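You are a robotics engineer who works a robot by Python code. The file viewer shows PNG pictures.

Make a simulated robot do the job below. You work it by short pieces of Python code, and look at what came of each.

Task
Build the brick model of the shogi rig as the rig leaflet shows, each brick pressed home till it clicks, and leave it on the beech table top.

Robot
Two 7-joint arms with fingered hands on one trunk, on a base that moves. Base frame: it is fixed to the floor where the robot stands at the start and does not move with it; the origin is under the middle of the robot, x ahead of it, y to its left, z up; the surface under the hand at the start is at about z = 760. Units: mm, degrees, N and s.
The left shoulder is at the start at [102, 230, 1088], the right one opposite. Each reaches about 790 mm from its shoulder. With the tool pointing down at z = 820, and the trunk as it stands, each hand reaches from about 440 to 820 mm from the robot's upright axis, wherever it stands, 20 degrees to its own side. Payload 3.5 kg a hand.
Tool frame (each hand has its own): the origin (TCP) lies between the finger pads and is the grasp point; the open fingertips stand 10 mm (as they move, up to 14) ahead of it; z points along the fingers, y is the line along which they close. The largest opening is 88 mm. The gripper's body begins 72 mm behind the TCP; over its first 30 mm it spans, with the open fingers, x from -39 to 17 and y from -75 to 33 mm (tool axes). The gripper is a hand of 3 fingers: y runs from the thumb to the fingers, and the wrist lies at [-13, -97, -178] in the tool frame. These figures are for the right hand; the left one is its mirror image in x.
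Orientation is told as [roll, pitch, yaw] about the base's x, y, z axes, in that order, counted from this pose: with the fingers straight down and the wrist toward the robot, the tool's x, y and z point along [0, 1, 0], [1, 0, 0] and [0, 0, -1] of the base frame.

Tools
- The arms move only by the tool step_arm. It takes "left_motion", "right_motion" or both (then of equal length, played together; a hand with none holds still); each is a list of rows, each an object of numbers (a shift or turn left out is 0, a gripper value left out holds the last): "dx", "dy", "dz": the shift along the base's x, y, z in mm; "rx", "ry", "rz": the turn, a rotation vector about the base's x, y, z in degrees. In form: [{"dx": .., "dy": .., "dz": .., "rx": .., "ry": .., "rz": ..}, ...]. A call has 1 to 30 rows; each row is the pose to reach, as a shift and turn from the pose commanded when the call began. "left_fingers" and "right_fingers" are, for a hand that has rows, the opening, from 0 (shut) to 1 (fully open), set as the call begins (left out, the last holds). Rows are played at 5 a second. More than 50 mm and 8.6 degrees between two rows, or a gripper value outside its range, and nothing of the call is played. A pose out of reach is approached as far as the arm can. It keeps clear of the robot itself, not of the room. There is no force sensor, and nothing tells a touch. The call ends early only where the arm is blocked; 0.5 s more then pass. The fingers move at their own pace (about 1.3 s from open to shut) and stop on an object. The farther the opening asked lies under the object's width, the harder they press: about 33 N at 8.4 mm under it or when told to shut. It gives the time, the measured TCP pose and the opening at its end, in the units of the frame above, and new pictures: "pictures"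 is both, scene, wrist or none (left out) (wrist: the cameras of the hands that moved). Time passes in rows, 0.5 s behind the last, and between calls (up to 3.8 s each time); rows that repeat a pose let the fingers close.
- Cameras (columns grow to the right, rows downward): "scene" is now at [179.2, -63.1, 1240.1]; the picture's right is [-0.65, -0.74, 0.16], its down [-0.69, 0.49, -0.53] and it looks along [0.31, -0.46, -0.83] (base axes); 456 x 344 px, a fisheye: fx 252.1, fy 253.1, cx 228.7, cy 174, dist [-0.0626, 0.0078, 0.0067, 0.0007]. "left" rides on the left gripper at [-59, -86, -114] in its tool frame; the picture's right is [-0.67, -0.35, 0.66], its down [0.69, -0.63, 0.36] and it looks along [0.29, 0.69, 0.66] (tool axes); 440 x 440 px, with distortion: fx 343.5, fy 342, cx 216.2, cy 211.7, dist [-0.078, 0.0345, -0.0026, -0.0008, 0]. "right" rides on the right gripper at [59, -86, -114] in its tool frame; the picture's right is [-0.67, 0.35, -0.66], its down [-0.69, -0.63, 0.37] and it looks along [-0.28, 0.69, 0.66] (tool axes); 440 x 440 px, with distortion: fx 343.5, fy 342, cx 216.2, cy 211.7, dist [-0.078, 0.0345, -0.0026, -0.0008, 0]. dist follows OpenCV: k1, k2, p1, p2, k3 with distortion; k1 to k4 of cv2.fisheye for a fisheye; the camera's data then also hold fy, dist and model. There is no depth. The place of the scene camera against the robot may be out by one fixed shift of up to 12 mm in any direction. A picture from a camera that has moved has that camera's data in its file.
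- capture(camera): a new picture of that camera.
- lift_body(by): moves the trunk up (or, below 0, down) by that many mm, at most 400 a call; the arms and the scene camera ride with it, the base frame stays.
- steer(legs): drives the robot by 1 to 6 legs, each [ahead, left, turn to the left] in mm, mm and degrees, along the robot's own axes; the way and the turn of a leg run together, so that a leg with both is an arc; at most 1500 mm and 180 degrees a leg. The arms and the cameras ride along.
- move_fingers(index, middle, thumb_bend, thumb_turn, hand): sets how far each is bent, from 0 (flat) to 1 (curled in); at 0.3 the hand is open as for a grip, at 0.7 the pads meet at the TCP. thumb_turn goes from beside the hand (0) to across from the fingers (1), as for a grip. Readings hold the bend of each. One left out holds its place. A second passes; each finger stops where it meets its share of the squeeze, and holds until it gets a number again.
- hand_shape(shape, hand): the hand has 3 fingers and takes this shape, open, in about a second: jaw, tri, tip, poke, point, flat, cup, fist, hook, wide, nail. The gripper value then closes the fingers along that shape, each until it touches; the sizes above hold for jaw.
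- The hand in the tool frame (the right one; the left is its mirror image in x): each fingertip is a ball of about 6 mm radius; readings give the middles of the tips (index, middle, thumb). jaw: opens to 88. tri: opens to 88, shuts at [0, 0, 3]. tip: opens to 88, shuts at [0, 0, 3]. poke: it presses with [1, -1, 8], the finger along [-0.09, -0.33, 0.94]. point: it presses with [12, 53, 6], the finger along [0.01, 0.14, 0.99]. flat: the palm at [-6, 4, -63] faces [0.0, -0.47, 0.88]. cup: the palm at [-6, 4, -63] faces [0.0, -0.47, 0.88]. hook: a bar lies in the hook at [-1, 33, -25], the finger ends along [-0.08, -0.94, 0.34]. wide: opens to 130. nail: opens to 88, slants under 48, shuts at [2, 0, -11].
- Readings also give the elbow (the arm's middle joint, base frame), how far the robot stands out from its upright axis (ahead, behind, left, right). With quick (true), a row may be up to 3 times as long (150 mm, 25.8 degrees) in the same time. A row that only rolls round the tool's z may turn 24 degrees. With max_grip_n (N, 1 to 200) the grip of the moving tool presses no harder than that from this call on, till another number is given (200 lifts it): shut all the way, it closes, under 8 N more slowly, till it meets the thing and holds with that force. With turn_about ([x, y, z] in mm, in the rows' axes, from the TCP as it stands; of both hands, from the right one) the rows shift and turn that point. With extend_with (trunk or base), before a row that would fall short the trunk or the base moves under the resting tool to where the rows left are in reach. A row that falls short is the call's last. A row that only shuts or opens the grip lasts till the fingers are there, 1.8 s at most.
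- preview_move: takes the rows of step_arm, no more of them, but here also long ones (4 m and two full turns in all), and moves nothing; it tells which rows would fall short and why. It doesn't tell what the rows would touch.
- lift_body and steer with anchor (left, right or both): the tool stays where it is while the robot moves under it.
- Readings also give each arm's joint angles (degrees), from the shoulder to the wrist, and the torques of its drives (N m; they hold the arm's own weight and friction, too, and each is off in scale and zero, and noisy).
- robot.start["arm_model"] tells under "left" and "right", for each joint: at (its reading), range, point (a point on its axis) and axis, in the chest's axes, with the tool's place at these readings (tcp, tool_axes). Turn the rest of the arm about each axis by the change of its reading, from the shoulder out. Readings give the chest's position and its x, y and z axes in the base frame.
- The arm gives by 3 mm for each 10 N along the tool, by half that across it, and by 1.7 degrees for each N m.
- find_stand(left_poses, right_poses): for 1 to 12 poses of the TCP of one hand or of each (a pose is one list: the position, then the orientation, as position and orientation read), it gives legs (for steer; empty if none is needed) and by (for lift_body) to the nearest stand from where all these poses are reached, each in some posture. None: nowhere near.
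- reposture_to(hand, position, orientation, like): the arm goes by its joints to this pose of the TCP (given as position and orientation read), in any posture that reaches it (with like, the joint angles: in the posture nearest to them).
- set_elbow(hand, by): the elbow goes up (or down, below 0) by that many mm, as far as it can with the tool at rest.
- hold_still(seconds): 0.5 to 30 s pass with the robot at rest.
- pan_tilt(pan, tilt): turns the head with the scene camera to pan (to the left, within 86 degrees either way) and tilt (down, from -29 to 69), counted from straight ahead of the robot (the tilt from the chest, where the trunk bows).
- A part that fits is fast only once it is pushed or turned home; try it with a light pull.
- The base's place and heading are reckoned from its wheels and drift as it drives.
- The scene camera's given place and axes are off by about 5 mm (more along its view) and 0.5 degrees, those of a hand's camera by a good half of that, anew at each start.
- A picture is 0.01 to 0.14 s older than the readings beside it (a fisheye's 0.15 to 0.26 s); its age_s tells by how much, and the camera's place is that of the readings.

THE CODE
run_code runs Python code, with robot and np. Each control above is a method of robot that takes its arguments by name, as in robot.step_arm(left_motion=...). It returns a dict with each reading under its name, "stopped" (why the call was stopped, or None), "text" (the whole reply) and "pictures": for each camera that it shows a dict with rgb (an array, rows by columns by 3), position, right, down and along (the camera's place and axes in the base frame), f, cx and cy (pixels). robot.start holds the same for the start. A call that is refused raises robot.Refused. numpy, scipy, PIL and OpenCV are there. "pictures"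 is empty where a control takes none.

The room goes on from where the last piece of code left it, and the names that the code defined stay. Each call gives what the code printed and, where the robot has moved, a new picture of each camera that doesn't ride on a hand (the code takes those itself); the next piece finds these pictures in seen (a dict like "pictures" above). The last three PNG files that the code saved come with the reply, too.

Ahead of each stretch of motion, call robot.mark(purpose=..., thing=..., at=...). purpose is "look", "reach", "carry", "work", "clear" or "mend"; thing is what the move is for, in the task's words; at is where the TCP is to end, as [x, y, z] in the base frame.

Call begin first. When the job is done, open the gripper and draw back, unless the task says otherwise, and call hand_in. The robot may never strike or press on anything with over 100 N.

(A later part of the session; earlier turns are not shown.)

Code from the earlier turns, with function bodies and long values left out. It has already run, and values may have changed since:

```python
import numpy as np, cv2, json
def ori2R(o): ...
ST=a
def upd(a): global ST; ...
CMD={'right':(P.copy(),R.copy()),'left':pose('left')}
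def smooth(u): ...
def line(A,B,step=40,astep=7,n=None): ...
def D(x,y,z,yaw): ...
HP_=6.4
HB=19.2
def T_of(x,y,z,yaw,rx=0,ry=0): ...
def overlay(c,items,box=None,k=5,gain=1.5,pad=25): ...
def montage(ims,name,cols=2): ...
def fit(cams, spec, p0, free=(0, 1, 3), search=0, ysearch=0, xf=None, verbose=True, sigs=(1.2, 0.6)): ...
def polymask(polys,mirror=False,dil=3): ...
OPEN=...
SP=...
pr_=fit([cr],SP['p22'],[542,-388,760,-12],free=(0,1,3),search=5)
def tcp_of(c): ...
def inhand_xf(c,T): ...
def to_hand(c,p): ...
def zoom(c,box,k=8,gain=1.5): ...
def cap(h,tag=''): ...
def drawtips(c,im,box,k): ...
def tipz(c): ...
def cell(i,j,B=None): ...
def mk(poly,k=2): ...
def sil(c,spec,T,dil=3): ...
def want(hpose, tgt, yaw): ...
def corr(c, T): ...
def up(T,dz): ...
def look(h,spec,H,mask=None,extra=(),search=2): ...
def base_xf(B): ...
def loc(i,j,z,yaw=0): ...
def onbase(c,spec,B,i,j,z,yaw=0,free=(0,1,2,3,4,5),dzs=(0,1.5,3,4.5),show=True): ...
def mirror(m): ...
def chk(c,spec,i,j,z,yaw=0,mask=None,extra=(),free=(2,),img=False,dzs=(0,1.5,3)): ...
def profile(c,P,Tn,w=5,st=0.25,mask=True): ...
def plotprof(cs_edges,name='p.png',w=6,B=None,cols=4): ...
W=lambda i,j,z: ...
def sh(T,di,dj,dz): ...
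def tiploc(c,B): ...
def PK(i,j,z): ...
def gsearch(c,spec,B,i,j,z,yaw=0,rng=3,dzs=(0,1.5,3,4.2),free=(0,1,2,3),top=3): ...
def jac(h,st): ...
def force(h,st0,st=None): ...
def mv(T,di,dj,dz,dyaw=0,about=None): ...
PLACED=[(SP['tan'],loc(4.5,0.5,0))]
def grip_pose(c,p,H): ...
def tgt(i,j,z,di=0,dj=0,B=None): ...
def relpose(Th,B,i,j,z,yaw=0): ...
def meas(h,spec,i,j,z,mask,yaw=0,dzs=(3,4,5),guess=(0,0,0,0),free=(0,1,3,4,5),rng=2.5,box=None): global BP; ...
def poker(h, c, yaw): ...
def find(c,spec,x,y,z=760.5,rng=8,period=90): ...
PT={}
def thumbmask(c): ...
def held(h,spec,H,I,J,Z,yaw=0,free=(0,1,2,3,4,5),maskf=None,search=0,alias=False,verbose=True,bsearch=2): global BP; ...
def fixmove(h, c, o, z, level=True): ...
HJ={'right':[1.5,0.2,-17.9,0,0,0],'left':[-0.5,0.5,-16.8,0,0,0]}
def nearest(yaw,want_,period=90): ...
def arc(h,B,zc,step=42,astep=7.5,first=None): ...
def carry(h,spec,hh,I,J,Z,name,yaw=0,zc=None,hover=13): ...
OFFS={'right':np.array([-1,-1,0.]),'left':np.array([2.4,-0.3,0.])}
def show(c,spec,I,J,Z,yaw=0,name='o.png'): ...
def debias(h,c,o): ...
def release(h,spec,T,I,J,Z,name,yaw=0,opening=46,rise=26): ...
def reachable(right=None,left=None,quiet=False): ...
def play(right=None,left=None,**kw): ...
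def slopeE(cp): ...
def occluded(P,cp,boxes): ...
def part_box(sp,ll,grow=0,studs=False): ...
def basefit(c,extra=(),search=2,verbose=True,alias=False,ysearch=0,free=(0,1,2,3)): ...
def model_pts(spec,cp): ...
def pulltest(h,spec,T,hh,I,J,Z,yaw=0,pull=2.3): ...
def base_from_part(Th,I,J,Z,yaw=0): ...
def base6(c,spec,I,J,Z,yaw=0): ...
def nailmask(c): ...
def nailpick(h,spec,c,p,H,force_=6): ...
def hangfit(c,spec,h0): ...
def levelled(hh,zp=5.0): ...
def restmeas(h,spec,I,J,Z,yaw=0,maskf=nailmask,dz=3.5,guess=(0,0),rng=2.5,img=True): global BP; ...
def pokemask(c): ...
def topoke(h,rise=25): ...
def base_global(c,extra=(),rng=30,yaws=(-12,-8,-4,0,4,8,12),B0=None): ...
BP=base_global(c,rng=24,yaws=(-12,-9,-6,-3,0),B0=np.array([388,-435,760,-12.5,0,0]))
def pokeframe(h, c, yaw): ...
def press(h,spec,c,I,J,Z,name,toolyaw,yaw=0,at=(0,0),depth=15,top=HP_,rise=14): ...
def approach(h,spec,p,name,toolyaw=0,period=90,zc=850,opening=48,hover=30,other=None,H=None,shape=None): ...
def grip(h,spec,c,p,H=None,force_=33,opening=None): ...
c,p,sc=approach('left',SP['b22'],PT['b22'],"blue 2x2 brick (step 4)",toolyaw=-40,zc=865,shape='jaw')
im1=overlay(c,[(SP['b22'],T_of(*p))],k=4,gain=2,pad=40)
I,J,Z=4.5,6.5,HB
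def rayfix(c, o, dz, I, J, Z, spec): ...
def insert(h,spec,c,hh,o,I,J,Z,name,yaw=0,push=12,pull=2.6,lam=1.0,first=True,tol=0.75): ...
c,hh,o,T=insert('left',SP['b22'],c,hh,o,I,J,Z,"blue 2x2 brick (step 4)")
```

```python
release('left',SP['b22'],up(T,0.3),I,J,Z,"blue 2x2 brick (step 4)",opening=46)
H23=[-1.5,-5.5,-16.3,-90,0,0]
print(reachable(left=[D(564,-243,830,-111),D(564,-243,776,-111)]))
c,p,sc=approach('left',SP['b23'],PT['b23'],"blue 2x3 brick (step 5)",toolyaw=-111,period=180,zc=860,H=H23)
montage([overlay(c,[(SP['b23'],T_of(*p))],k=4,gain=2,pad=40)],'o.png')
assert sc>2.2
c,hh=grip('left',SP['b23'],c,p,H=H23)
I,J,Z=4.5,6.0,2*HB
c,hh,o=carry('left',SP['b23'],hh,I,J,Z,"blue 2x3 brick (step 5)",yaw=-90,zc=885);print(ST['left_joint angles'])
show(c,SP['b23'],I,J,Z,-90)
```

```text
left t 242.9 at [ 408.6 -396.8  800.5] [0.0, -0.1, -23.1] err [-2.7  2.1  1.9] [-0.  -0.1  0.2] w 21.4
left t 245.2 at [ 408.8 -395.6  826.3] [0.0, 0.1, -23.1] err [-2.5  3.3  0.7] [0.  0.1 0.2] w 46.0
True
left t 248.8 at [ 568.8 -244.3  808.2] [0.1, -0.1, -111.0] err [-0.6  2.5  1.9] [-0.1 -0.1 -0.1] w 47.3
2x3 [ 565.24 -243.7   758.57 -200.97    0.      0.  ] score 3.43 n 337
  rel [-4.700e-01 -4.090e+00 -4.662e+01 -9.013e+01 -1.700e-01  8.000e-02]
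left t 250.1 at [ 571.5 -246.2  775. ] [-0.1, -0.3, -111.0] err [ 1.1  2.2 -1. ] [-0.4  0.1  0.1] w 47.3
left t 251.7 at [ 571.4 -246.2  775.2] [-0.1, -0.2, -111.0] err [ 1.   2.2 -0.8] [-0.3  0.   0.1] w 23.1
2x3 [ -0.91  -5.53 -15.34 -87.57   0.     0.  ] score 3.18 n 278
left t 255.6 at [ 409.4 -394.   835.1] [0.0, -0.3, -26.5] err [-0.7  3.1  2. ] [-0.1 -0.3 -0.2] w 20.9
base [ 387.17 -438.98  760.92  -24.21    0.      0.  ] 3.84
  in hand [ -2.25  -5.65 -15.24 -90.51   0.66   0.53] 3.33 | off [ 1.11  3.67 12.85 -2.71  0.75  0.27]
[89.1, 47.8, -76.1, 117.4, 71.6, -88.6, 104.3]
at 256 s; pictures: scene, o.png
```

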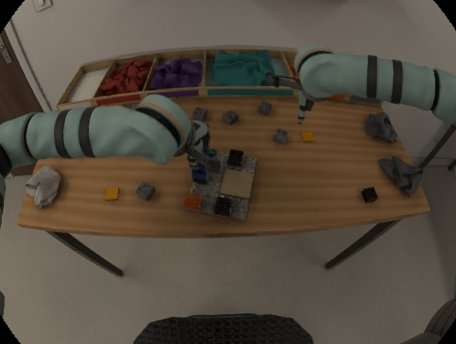

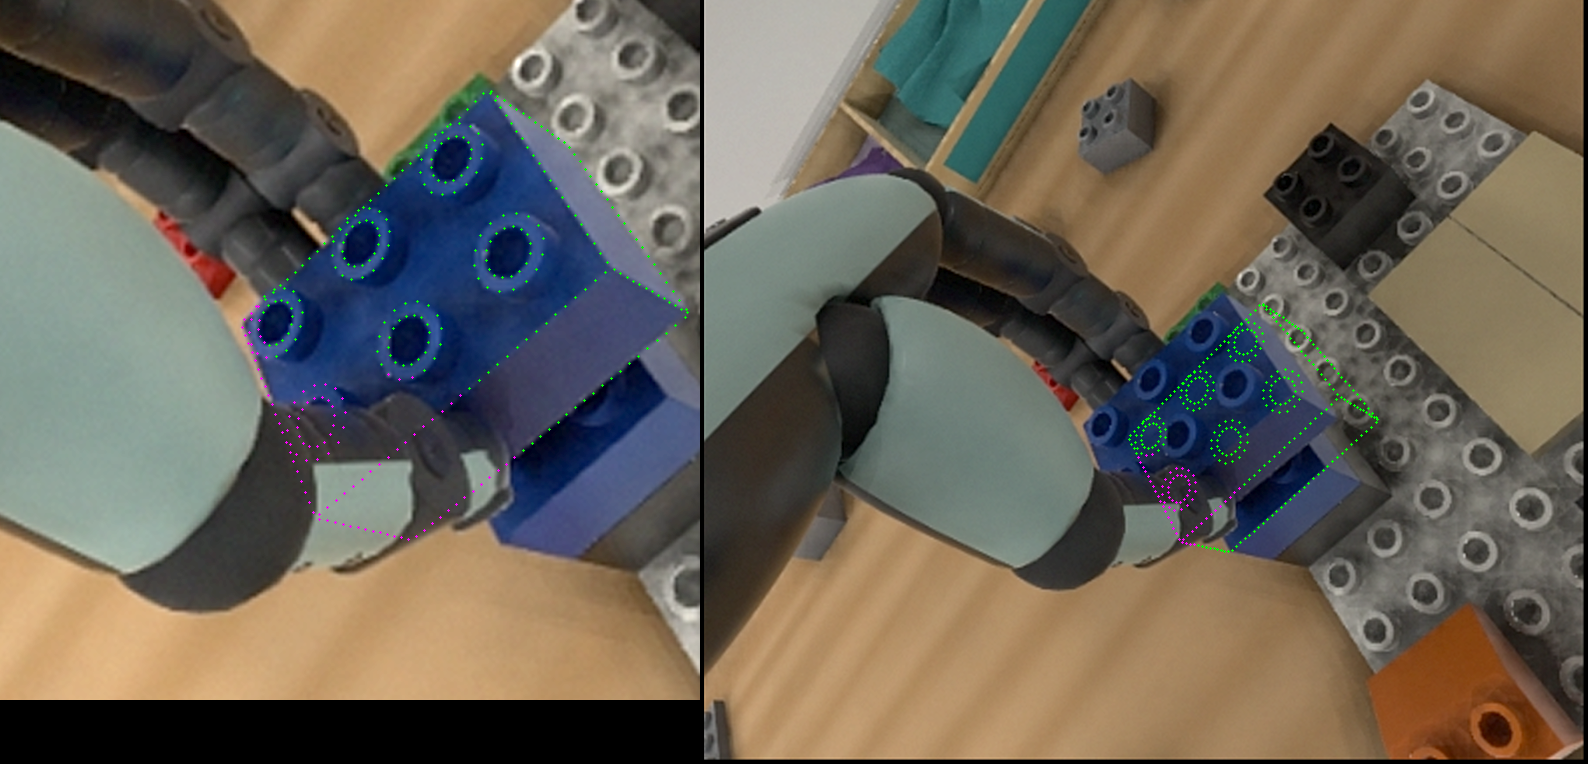

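```python
c,hh,o,T=insert('left',SP['b23'],c,hh,o,I,J,Z,"blue 2x3 brick (step 5)",yaw=-90,lam=0.7)
show(c,SP['b23'],I,J,Z,-90)
```

```text
left t 256.6 at [ 406.6 -397.9  825.9] [-0.1, -0.2, -23.7] err [-1.4  1.8  0.8] [-0.2 -0.1 -0.1] w 20.8
  in hand [ -2.22  -5.63 -15.25 -90.33   0.53   0.54] 3.26 | off [ 0.35 -0.69  4.29  0.17  0.54  0.38]
   true off [-0.17 -1.01  4.99  0.17  0.54  0.38]
left t 257.5 at [ 407.2 -396.2  825. ] [0.0, -0.3, -23.7] err [-1.4  2.7  3.4] [-0.1 -0.3  0.1] w 20.8
  in hand [ -2.41  -5.57 -14.73 -90.52   0.72   0.65] 3.44 | off [ 0.07  0.15  2.93 -0.02  0.83  0.29]
   at rest [-0.36 -0.12  3.5  -0.02  0.83  0.29] F [ 0.  -0.7 -4.8]
left t 258.4 at [ 408.8 -397.   820.2] [0.0, -0.5, -23.7] err [ 0.2  1.9 12.1] [-0.2 -0.5  0.1] w 21.4
  in hand [-2.660e+00 -5.520e+00 -1.308e+01 -9.041e+01  1.000e-02  1.070e+00] 3.04 | off [-0.03  0.14 -0.26  0.16  0.08  0.36]
   pressed dz -0.09 F [  0.   -2.2 -23.9]
left t 259.2 at [ 405.4 -397.3  822.7] [0.0, -0.2, -23.7] err [-3.2  1.6  0. ] [-0.1 -0.2  0.1] w 21.1
   base6 [ 3.8778e+02 -4.3871e+02  7.6152e+02 -2.4120e+01  7.8000e-01 -3.7000e-01] 3.70
   pulled dz 0.12 tool rose 2.5
at 259 s; pictures: scene, o.png
```

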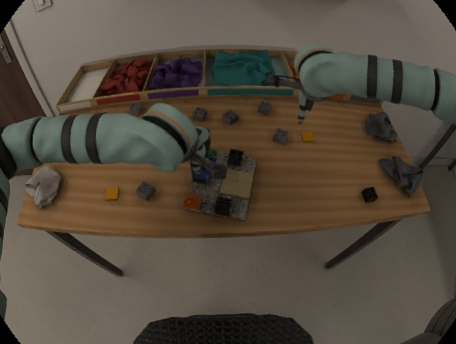

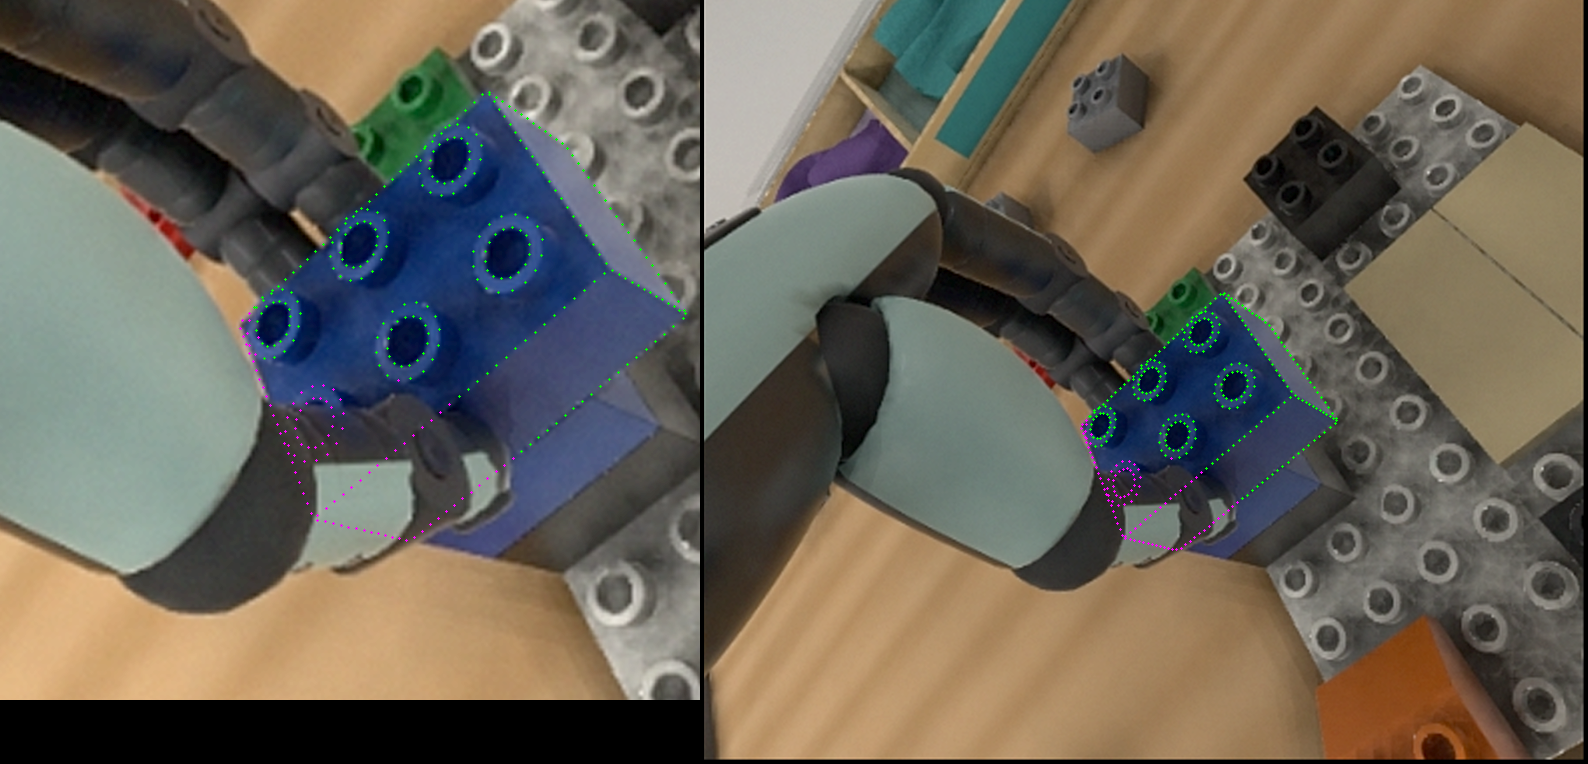

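```python
release('left',SP['b23'],up(T,0.3),I,J,Z,"blue 2x3 brick (step 5)",yaw=-90,opening=46)
def nailapproach(h,spec,p,name,toolyaw,H,period=90,zc=860,other=None,shape=True):
    c,p,sc=approach(h,spec,p,name,toolyaw=toolyaw,period=period,zc=zc,H=H,shape='nail',other=other)
    T=grip_pose(c,p,H);d=CMD[h][0][2]-T[0][2]
    play(**{h:[up(T,d*0.8),up(T,d*0.55),up(T,22)],h[0]+'f':42/88})
    c=cap(h);c['mask']=nailmask(c);p=fit([c],spec,p,free=(0,1,2,3),search=3);print('  rel',to_hand(c,p).round(2));return c,p,fit.score
HN=[-1.2,-0.6,3.0,0,0,0]
c,p,sc=nailapproach('left',SP['p22'],pr_,"red plate (step 5)",-104,HN,zc=875)
montage([overlay(c,[(SP['p22'],T_of(*p))],k=4,gain=2,pad=40)],'o.png');assert sc>2.2
c,hh=nailpick('left',SP['p22'],c,p,HN)
im1=overlay(c,[(SP['p22'],c['Th'])],k=4,gain=2,pad=40)
assert hangfit.score>2.0 and ST['left_grip_width']>22
I,J,Z=4.5,6.5,3*HB
def nailcarry(h,spec,hh,I,J,Z,name,yaw,zc,hover=15):
    global BP
    T=want(levelled(hh),tgt(I,J,Z+hover),BP[3]+yaw);T=(T[0]+OFFS[h],T[1])
    robot.mark(purpose="carry",thing=name,at=list(up(T,-hover)[0]))
    play(**{h:arc(h,T,zc,step=28,astep=5)})
    c=cap(h);c['mask']=nailmask(c);hh=hangfit(c,spec,hh);B,cb=basefit(c,[(spec,c['Th'])],search=4);BP=B.copy();c['B']=B
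    montage([overlay(c,[(spec,c['Th'])],k=4,gain=2,pad=40),overlay(cb,[(SP['model'],T_of(*B))],box=(0,0,440,440),k=2,gain=1.8)],'o.png')
    c['Th']=inhand_xf(c,T_of(*levelled(hh)));o=relpose(c['Th'],B,I,J,Z,yaw);print('  off',o.round(2));return c,hh,o
c,hh,o=nailcarry('left',SP['p22'],hh,I,J,Z,"red plate (step 5)",-90,885)
```

```text
left t 259.7 at [ 407.1 -396.7  822.1] [-0.1, -0.2, -23.7] err [-1.5  2.2  2.7] [-0.2 -0.1  0.1] w 21.1
left t 261.7 at [ 406.9 -396.7  849.1] [0.0, -0.2, -23.7] err [-1.7  2.2  2.7] [-0.1 -0.2  0.1] w 45.7
left t 265.7 at [ 542.5 -387.2  812.3] [-0.2, 0.0, -104.2] err [-0.9  3.   0.3] [0.  0.2 0.1] w 45.7
plate [ 540.89 -391.13  760.85 -104.44    0.      0.  ] score 3.27 n 266
  rel [ 1.400e-01 -1.180e+00 -5.114e+01 -3.700e-01  4.000e-02  1.600e-01]
left t 269.5 at [ 541.  -391.3  780.8] [-0.2, -0.1, -104.8] err [-1.5  0.2  0.9] [-0.2  0.3 -0.2] w 43.3
plate [ 539.62 -389.77  759.31 -104.33    0.      0.  ] score 3.10 n 226
  rel [ -2.09  -0.43 -19.38   0.3    0.28   0.12]
left t 270.6 at [ 541.3 -389.7  758.6] [0.2, -0.1, -104.3] err [-1.5  1.   1.1] [-0.3  0.2  0. ] w 41.2
plate [ 540.16 -390.39  758.82 -104.34    0.      0.  ] score 2.81 n 236
  rel [-0.59 -0.5   2.22 -0.27 -0.17  0.02]
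left t 272.4 at [ 541.8 -389.1  759.2] [0.2, 0.0, -104.3] err [-1.   1.6  1.7] [-0.2  0.2  0. ] w 25.6
plate [ 540.14 -391.19  758.82 -104.8     0.      0.  ] score 2.72 n 217
  rel [-1.15 -0.42  0.46 -0.61 -0.21  0.03]
left t 273.4 at [ 540.7 -388.3  776.5] [0.3, 0.0, -104.3] err [-2.1  2.4  0. ] [-0.3  0.1  0. ] w 25.3
  hanging [-1.65 -0.43  0.69 -0.24  3.76 -0.38] 2.87
left t 276.2 at [ 407.9 -395.7  838.8] [-0.1, 0.1, -114.0] err [-1.9  1.4  0.5] [ 0.1  0.1 -0.1] w 25.3
  hanging [-2.37 -0.52  1.33 -0.07  7.14 -0.02] 3.58
base [ 385.01 -438.76  759.49  -24.4     0.      0.  ] 3.49
  off [ 0.86 -0.09 14.12  0.43  0.02  0.05]
at 276 s; pictures: scene, o.png
```

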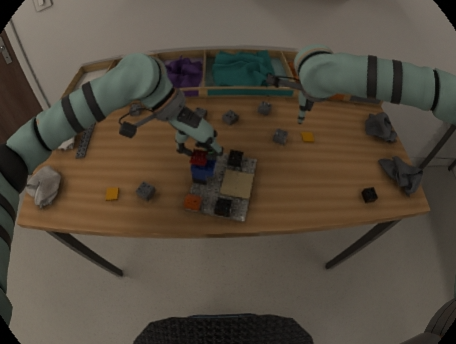

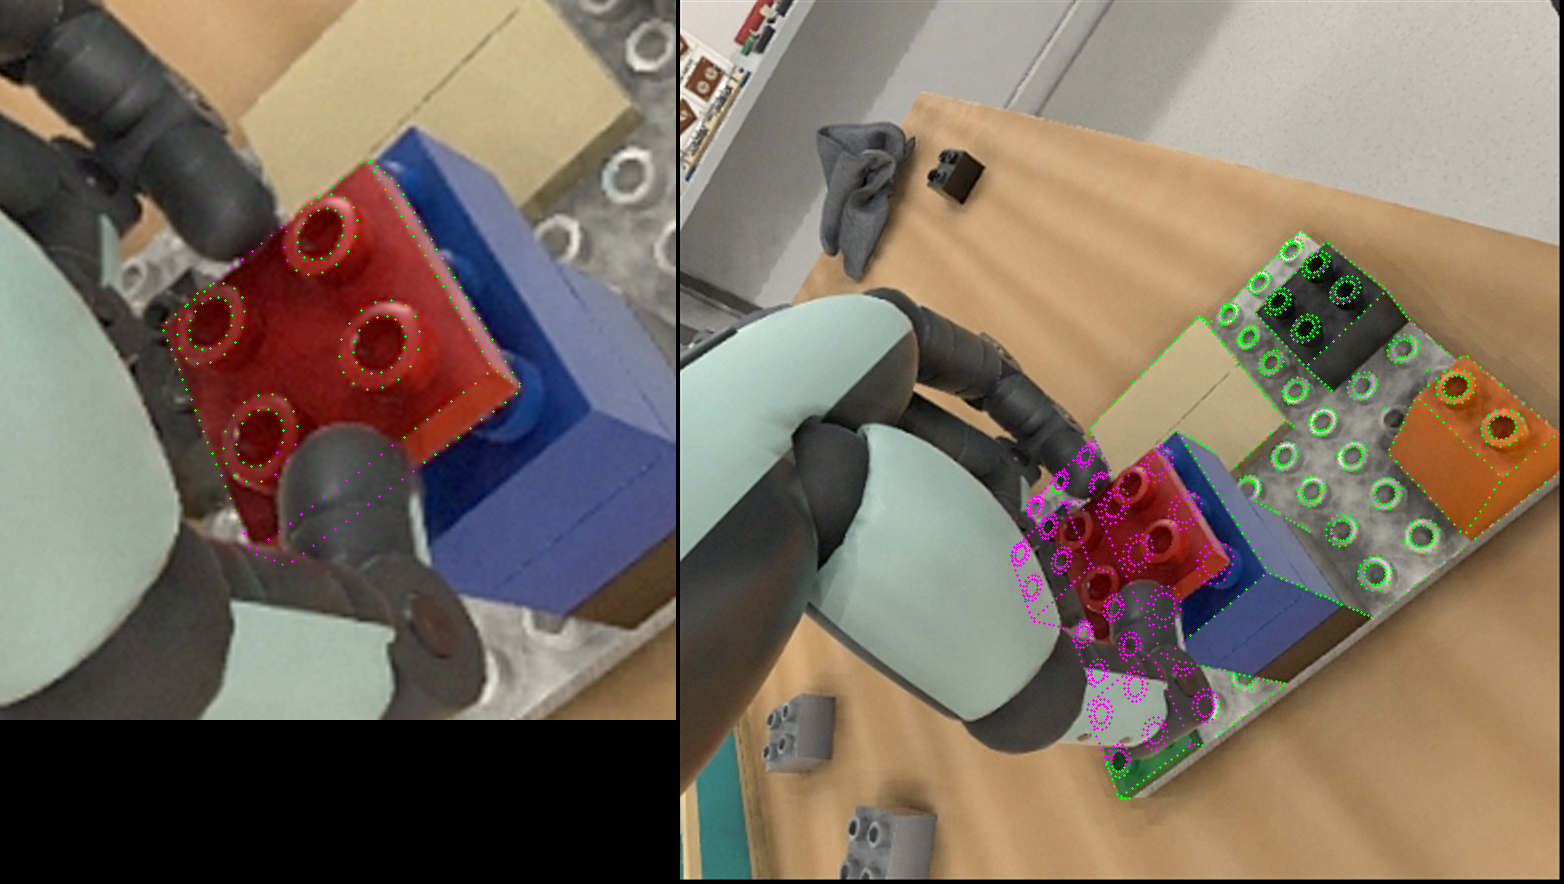

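```python
import inspect
h='left';spec=SP['p22'];I,J,Z=4.5,6.5,3*HB
oc=o.copy();oc[0]=0.4;oc[1]=0.9;oc[2]=15.0
T=fixmove(h,c,oc,2.0,level=False)
robot.mark(purpose="carry",thing="red 2x2 plate",at=list(T[0]))
play(left=[up(T,8),up(T,4.5),up(T,2),T])
c,o=restmeas(h,spec,I,J,Z,-90)
print(tiploc(c,BP),ST['left_grip_width'],loc(I,J,Z))
```

```text
left t 277.2 at [ 405.5 -397.4  826.5] [-0.1, 0.0, -114.0] err [-3.6  0.3  1.2] [0.  0.1 0.3] w 25.3
  base [ 385.  -438.1  759.9  -24.5] rest [0.26 0.06 0.22] 3.50 | free [ 0.36 -0.24  3.08  0.06 -0.05  0.68] 3.54
[[ -0.9  28.2  69.6]
 [ 10.   47.5 108.1]
 [  0.5  66.5  69.8]] 25.3 [0.0, 48.0, 63.99999999999999, 0, 0, 0]
at 277 s; pictures: scene, o.png
```

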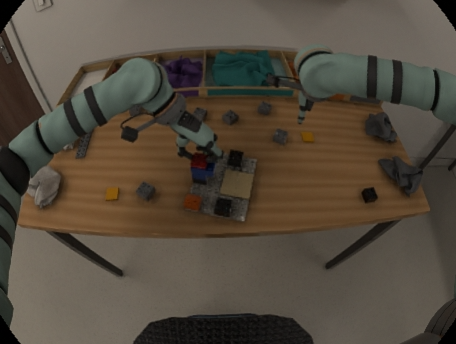

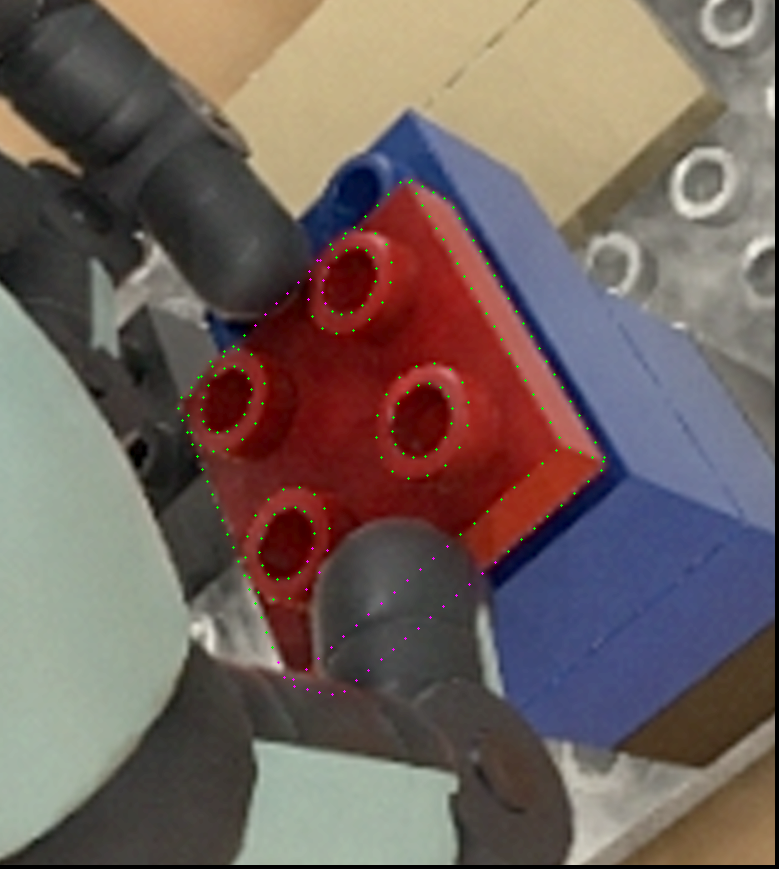

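```python
robot.mark(purpose="work",thing="red 2x2 plate",at=list(CMD[h][0]))
topoke('left',rise=36)
c,o=restmeas(h,spec,I,J,Z,-90,maskf=pokemask)
```

```text
left t 279.5 at [ 407.4 -395.3  861.9] [-0.1, -0.1, -114.5] err [-1.7  2.4  0.6] [-0.   0.1 -0.2] w 40.1
  base [ 386.  -438.7  760.1  -24.2] rest [0.39 0.02 0.24] 3.97 | free [ 0.44 -0.23  3.06  0.11 -0.05  0.58] 3.98
at 281 s; pictures: scene, o.png
```

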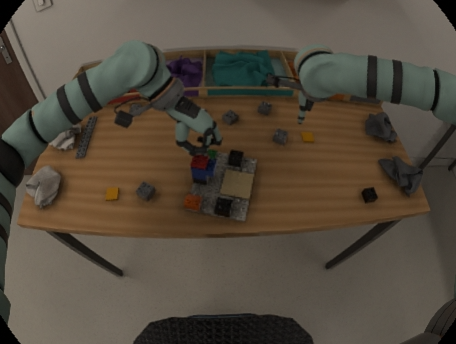

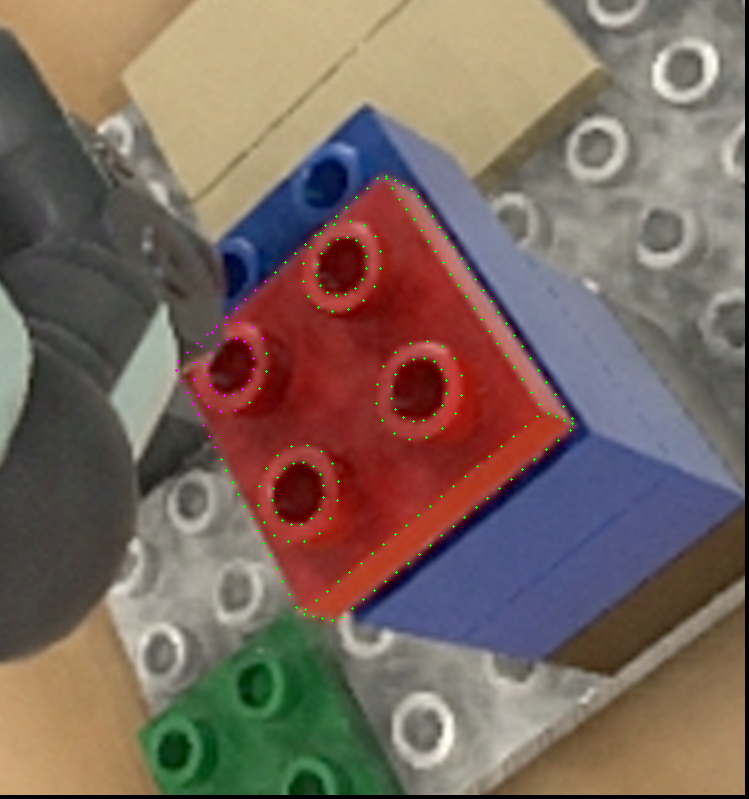

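```python
c,dz=press('left',SP['p22'],c,I,J,Z,"red 2x2 plate",-90,yaw=-90,depth=17)
print(dz)
```

```text
left t 281.8 at [ 409.5 -392.6  852.2] [-0.2, -0.1, -114.5] err [-1.1  2.8  1.1] [-0.   0.2 -0.3] w 0.1
  base [ 386.2 -439.   759.8  -24.3] rest [0.33 0.   0.19] 3.88 | free [ 0.4  -0.21  3.09  0.13  0.13  0.41] 3.89
  tip [-0.9 49.8 82.1]
left t 283.5 at [ 406. -401.  837.] [-0.1, -0.2, -114.4] err [-2.7 -1.7 13.4] [-0.1  0.2 -0.1] w 0.1
  F [ -1.2   2.5 -28. ] tip [-0.4 47.3 68.8]
left t 284.8 at [ 408.5 -395.6  855.8] [-0.1, 0.0, -114.4] err [-1.6  0.5  1.2] [ 0.   0.1 -0.1] w 0.1
base [ 385.21 -441.63  760.7   -24.89    0.      0.  ] 3.40
plate off nominal [di,dj,dz,yaw,rx,ry] [0.  0.  0.5 0.  0.  0. ] score 3.50
plate off nominal [di,dj,dz,yaw,rx,ry] [0.   0.   0.3  0.   0.18 0.98] score 3.54
0.5000000000000071
at 285 s; pictures: scene, o.png
```

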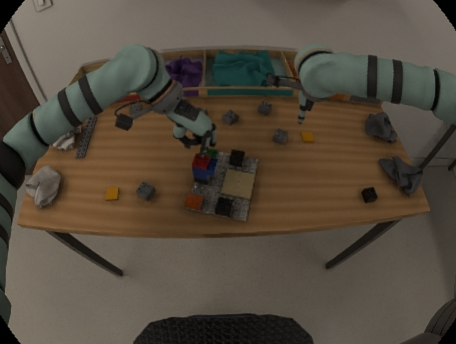

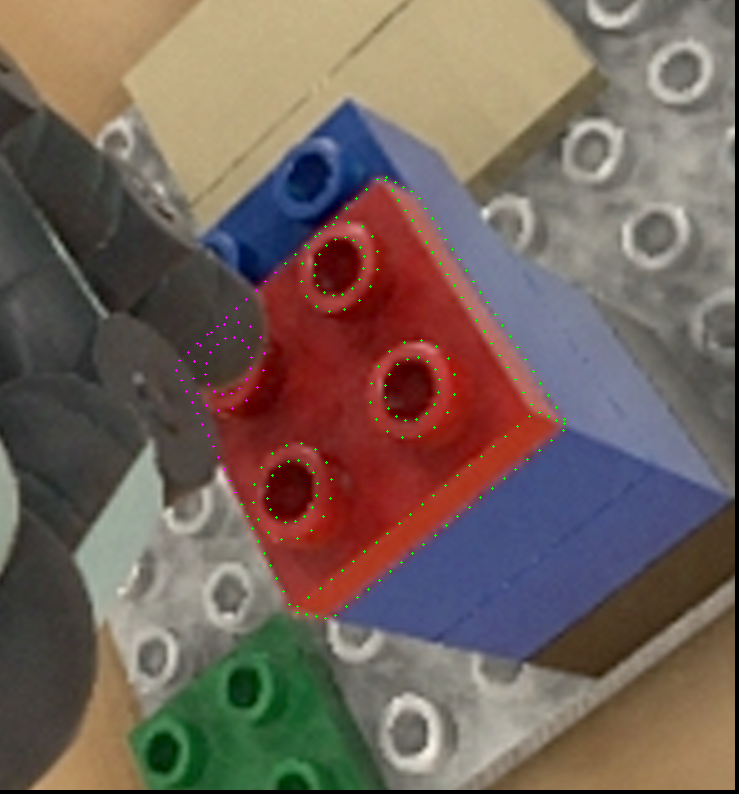

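```python
PLACED.append((SP['p22'],loc(I,J,Z,-90)))
for sp,l in PLACED: print(sp['name'],np.round(l,1))
cm=dict(c);cm['mask']=c['mask']|sil(c,SP['p22'],base_xf(c['B'])(c,T_of(*loc(I,J,Z,-90))),2)
montage([zoom(c,(150,200,330,350),k=8,gain=2.2)],'o.png',cols=1)
print(BP,{k:np.round(v[:4],1) for k,v in PT.items()})
for yw in (0,90):
  for I_ in (0.5,8.5):
    for Z_ in (HB,3*HB):
        T=want(np.array(HJ['right'],float),tgt(I_,2.5,Z_),BP[3]+yw)
        print(yw,I_,Z_,T[0].round(),reachable(right=[up(T,40),T],quiet=True))
```

```text
tan [  0.  -48.    6.4   0.    0.    0. ]
tan [  0.  -16.    6.4   0.    0.    0. ]
2x2 [ 64.  -16.    6.4   0.    0.    0. ]
2x2 [-64.  -16.    6.4   0.    0.    0. ]
2x2 [ 0.  48.   6.4  0.   0.   0. ]
slope [-64.   48.    6.4   0.    0.    0. ]
plate [ 64.   48.    6.4 -90.    0.    0. ]
2x2 [ 0.  48.  25.6  0.   0.   0. ]
2x3 [  0.   40.   44.8 -90.    0.    0. ]
plate [  0.  48.  64. -90.   0.   0.]
[ 385.21207586 -441.63124355  760.69578532  -24.88686938    0.
    0.        ] {'k2': array([ 418.2, -798.3,  760.5,   -4.3]), 'k3': array([ 561.5, -772.2,  760.5,   55.1]), 'y2': array([ 481.8, -687.5,  760.5,  -10.2]), 'k1': array([ 403.4, -660.6,  760.5,   58.8]), 'or': array([ 316.5, -635.8,  760.5,  -39.8]), 'b22': array([ 625.1, -170.8,  760.5,   43.6]), 'b23': array([ 563.6, -243.3,  760.5,  159.1]), 'gr': array([374.5, -64.4, 760.5,  22.2]), 'y1': array([ 404.9, -181.1,  760.5,   -6.6]), 'g6': array([ 393.4, -267.7,  760.5,   50.1]), 'g5': array([ 676.8, -232.9,  760.5,   75.5]), 'g1': array([ 490.7, -609.6,  760.5,   52. ]), 'g2': array([ 603.4, -602. ,  760.5,   51.4]), 'g3': array([ 582.1, -497.6,  760.5,   32.8]), 'g4': array([ 611. , -417.5,  760.5,   58.5])}
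0 0.5 19.2 [ 319. -429.  804.] True
0 0.5 57.599999999999994 [ 319. -429.  843.] True
0 8.5 19.2 [ 435. -483.  804.] True
0 8.5 57.599999999999994 [ 435. -483.  843.] True
90 0.5 19.2 [ 320. -431.  804.] True
90 0.5 57.599999999999994 [ 320. -431.  843.] True
90 8.5 19.2 [ 436. -485.  804.] True
90 8.5 57.599999999999994 [ 436. -485.  843.] True
at 285 s; pictures: scene, o.png
```

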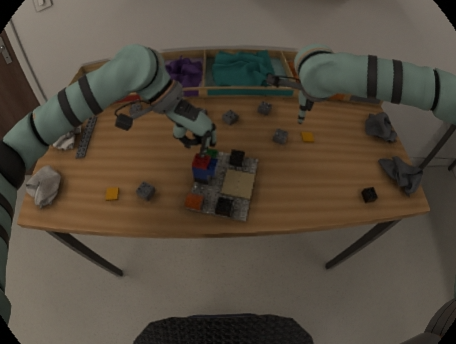

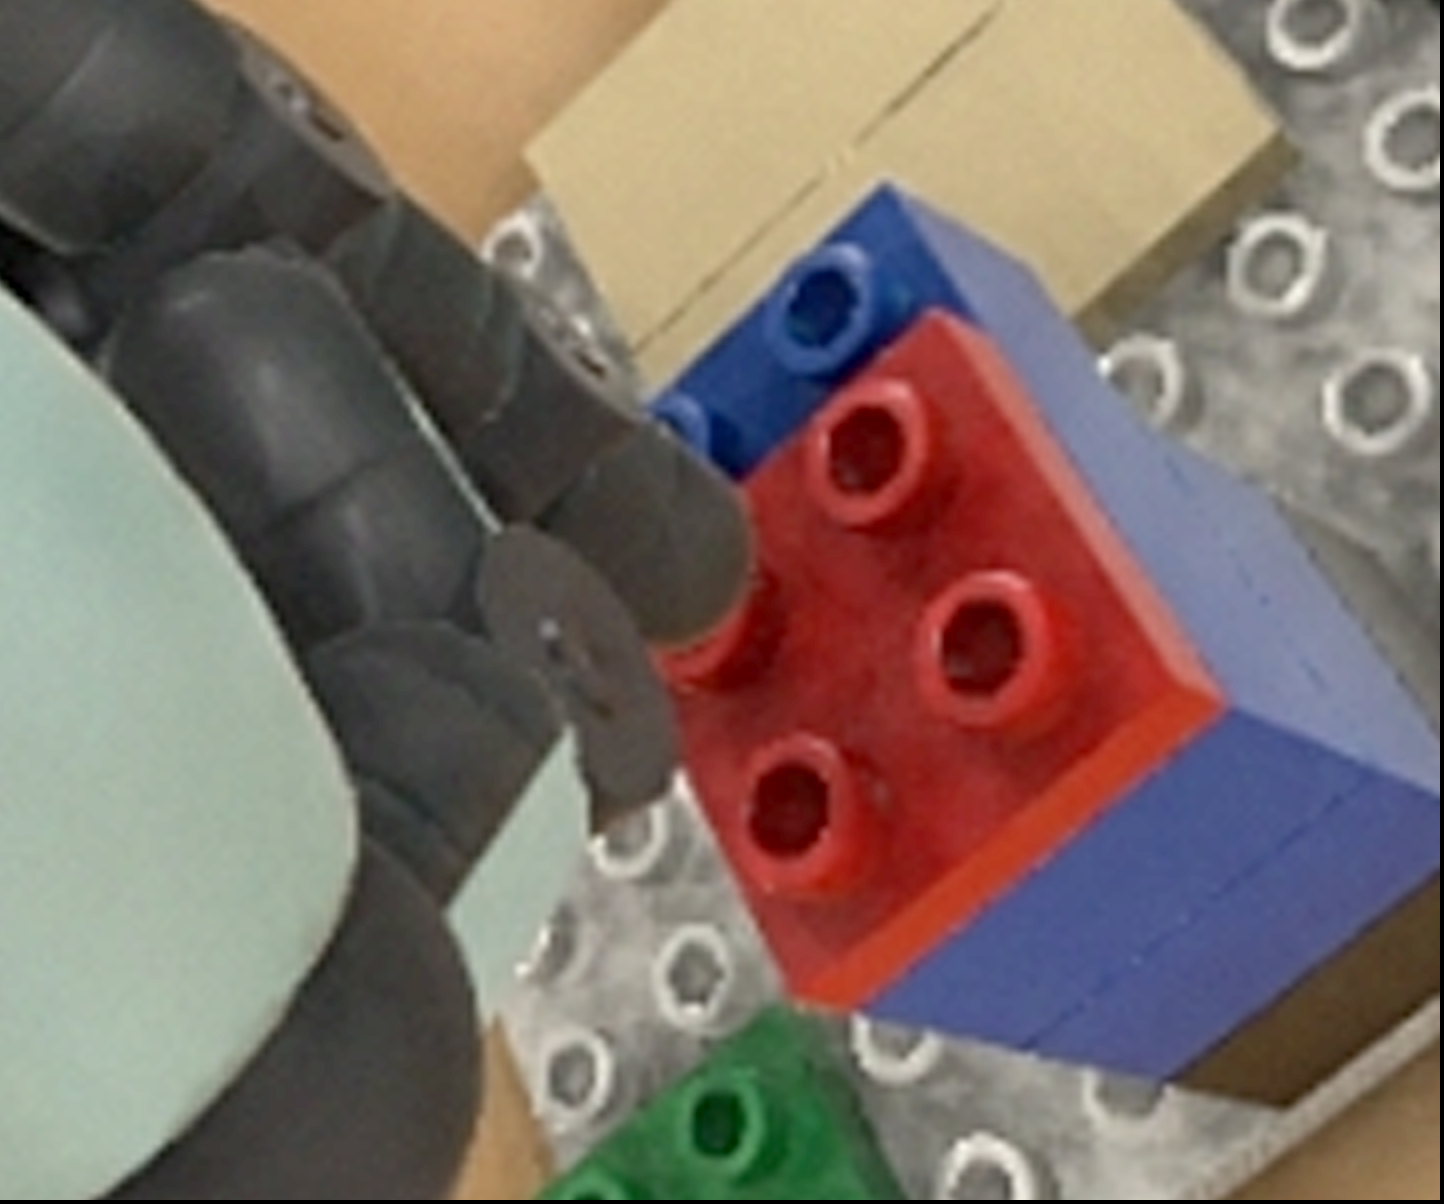

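```python
for yw in (0,-90):
  for I_ in (0.5,8.5):
    for Z_ in (HB,3*HB):
        T=want(np.array(HJ['left'],float),tgt(I_,2.5,Z_),BP[3]+yw)
        print(yw,I_,Z_,T[0].round(),reachable(left=[up(T,40),T],quiet=True))
print(ST['left_joint angles'] if 'left_joint angles' in ST else ST.keys())
```

```text
0 0.5 19.2 [ 320. -430.  803.] True
0 0.5 57.599999999999994 [ 320. -430.  841.] True
0 8.5 19.2 [ 436. -484.  803.] True
0 8.5 57.599999999999994 [ 436. -484.  841.] True
-90 0.5 19.2 [ 320. -429.  803.] True
-90 0.5 57.599999999999994 [ 320. -429.  841.] True
-90 8.5 19.2 [ 436. -483.  803.] True
-90 8.5 57.599999999999994 [ 436. -483.  841.] True
[81.5, 44.6, -57.9, 90.5, 129.2, -83.4, -24.5]
at 285 s; pictures: scene
```

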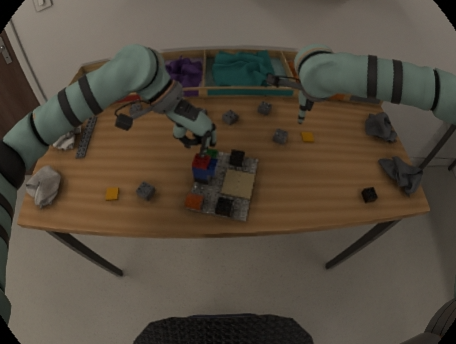

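```python
BP[2]=760.0
c,p,sc=approach('left',SP['b22'],PT['g6'],"grey 2x2 brick",toolyaw=-125,zc=880,shape='jaw')
montage([overlay(c,[(SP['b22'],T_of(*p))],k=4,gain=2,pad=60)],'o.png')
```

```text
left t 286.2 at [ 393.1 -265.8  812.8] [0.0, -0.1, -129.9] err [-0.7  1.8  0.8] [-0.1  0.1  0. ] w 0.1
2x2 [ 393.7  -265.99  759.26 -129.76    0.      0.  ] score 2.70 n 268
  rel [ -2.17   2.5  -52.62  -0.15  -0.08   0.13]
at 287 s; pictures: scene, o.png
```

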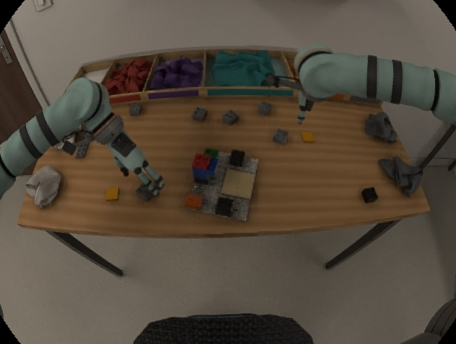

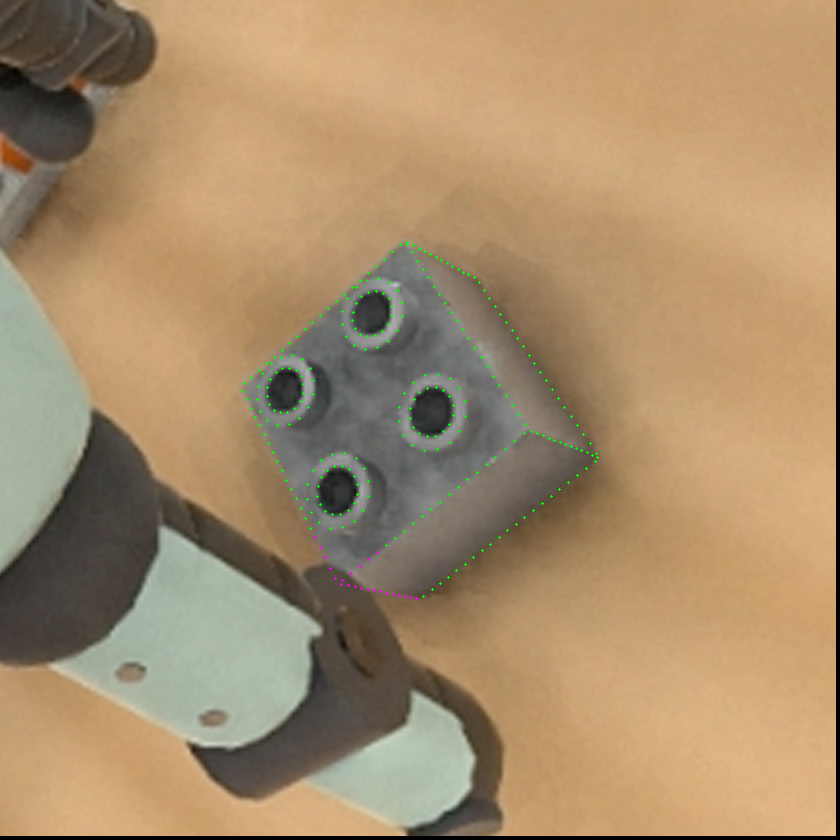

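```python
h='left';spec=SP['b22'];name="grey 2x2 brick";I,J,Z=0.5,2.5,HB
c,hh=grip(h,spec,c,p,opening=50)
c,hh,o=carry(h,spec,hh,I,J,Z,name,yaw=-90,zc=885)
show(c,spec,I,J,Z,-90)
```

```text
left t 288.5 at [ 394.6 -264.7  776.7] [0.0, 0.0, -129.8] err [-1.6  2.7  1. ] [-0.2  0.   0.3] w 47.2
left t 290.2 at [ 394.6 -264.7  776.8] [0.0, 0.0, -129.8] err [-1.6  2.7  1.1] [-0.2  0.   0.3] w 21.2
2x2 [ -1.65   1.08 -15.82  -3.25   0.     0.  ] score 2.66 n 214
left t 292.5 at [ 320.3 -428.8  815.1] [-0.3, 0.0, -111.7] err [-0.9  1.9  0.7] [ 0.1  0.3 -0.1] w 20.5
base [ 385.91 -441.26  760.48  -24.98    0.      0.  ] 3.37
  in hand [ -2.26   0.76 -15.39  -0.75   0.32   0.64] 3.39 | off [-2.02  0.51 12.52  2.63  0.77 -0.04]
at 292 s; pictures: scene, o.png
```

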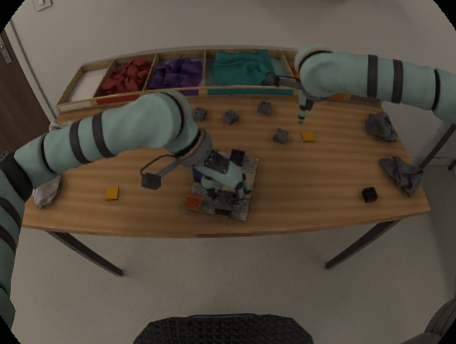

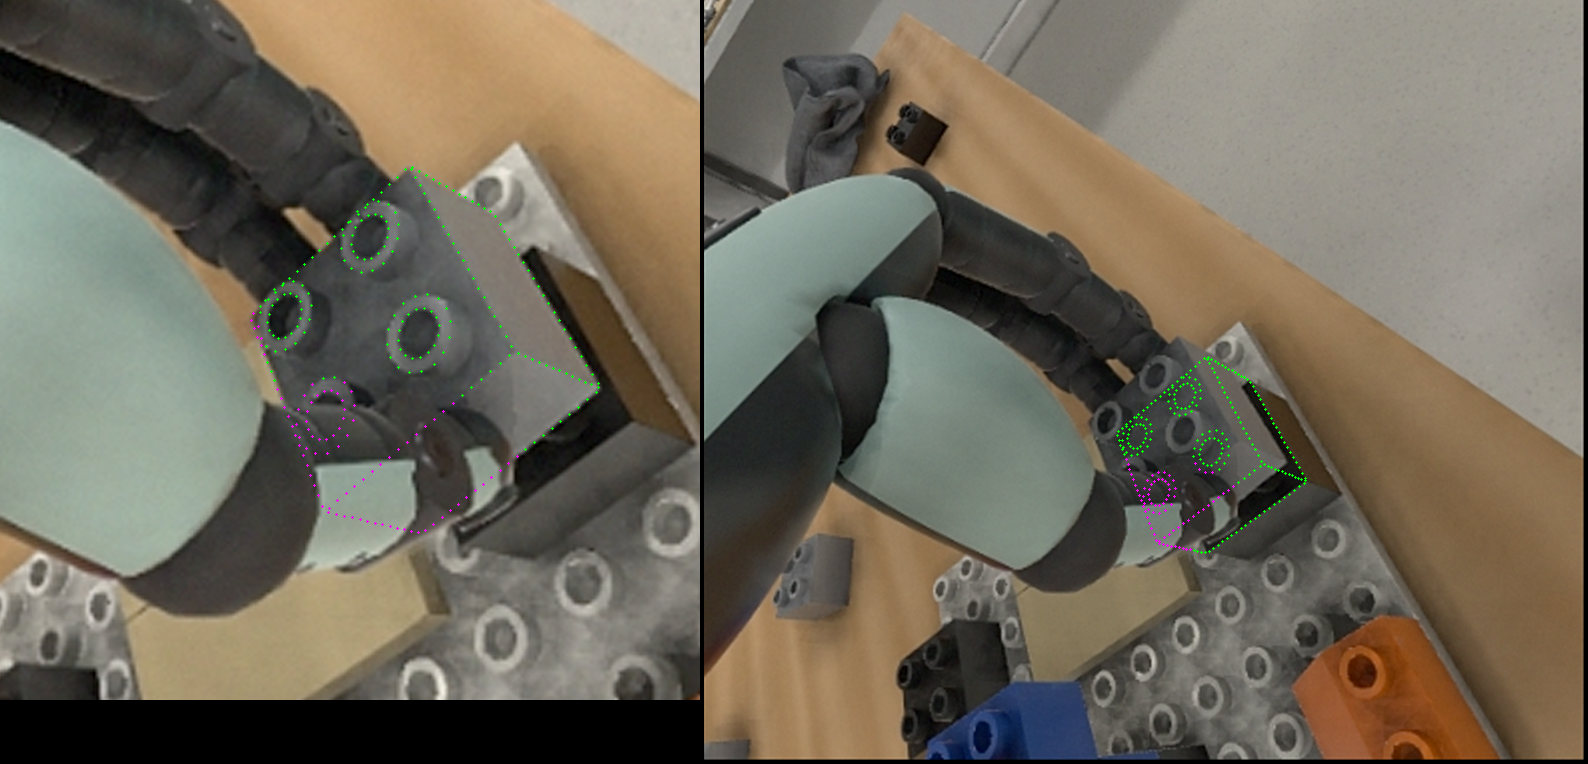

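```python
c,hh,o,T=insert(h,spec,c,hh,o,I,J,Z,name,yaw=-90,lam=0.8)
show(c,spec,I,J,Z,-90)
```

```text
left t 293.4 at [ 321.  -432.3  808.5] [0.2, -0.1, -114.4] err [-1.9  0.3  1.9] [-0.2 -0.1 -0.1] w 20.5
  in hand [ -2.29   0.75 -15.35  -0.69   0.35   0.6 ] 3.33 | off [ 0.91 -1.11  5.68  0.05  0.44 -0.56]
   true off [ 0.49 -0.52  6.48  0.05  0.44 -0.56]
left t 294.2 at [ 322.  -430.7  806.2] [0.4, -0.3, -114.2] err [-0.7  1.2  4.6] [-0.4 -0.2  0.1] w 20.8
  in hand [ -2.36   0.73 -14.63  -0.5   -0.71   0.59] 3.26 | off [ 0.7  -0.37  4.49  0.3   0.47  0.35]
   not touching yet [0.27 0.22 5.29 0.3  0.47 0.35]
left t 295.4 at [ 321.  -430.6  804.5] [0.2, -0.3, -114.5] err [-1.3  1.4  4.7] [-0.4 -0.1  0.1] w 21.2
  in hand [ -2.64   0.95 -14.2   -0.15   1.41   0.74] 3.36 | off [ 0.03  0.21  2.98  0.36  0.46 -1.81]
   at rest [-0.25  0.6   3.5   0.36  0.46 -1.81] F [-0.4  1.2 -9.9]
left t 296.5 at [ 319.4 -432.   799.2] [0.0, -0.3, -114.7] err [-2.9 -0.  12.9] [-0.3  0.1 -0.1] w 22.6
  in hand [ -3.01   1.12 -11.82  -0.17   0.06   0.17] 2.88 | off [ 0.22 -0.4  -0.12  0.01 -0.26 -0.14]
   pressed dz 0.26 F [ -1.9  -1.1 -29. ]
left t 297.5 at [ 320.7 -430.   802. ] [-0.3, 0.0, -114.8] err [-1.6  2.   1.1] [ 0.1  0.3 -0.2] w 21.8
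   base6 [ 3.8653e+02 -4.4125e+02  7.6027e+02 -2.5110e+01  5.0000e-01  4.7000e-01] 3.48
   pulled dz 0.10 tool rose 2.8
at 298 s; pictures: scene, o.png
```

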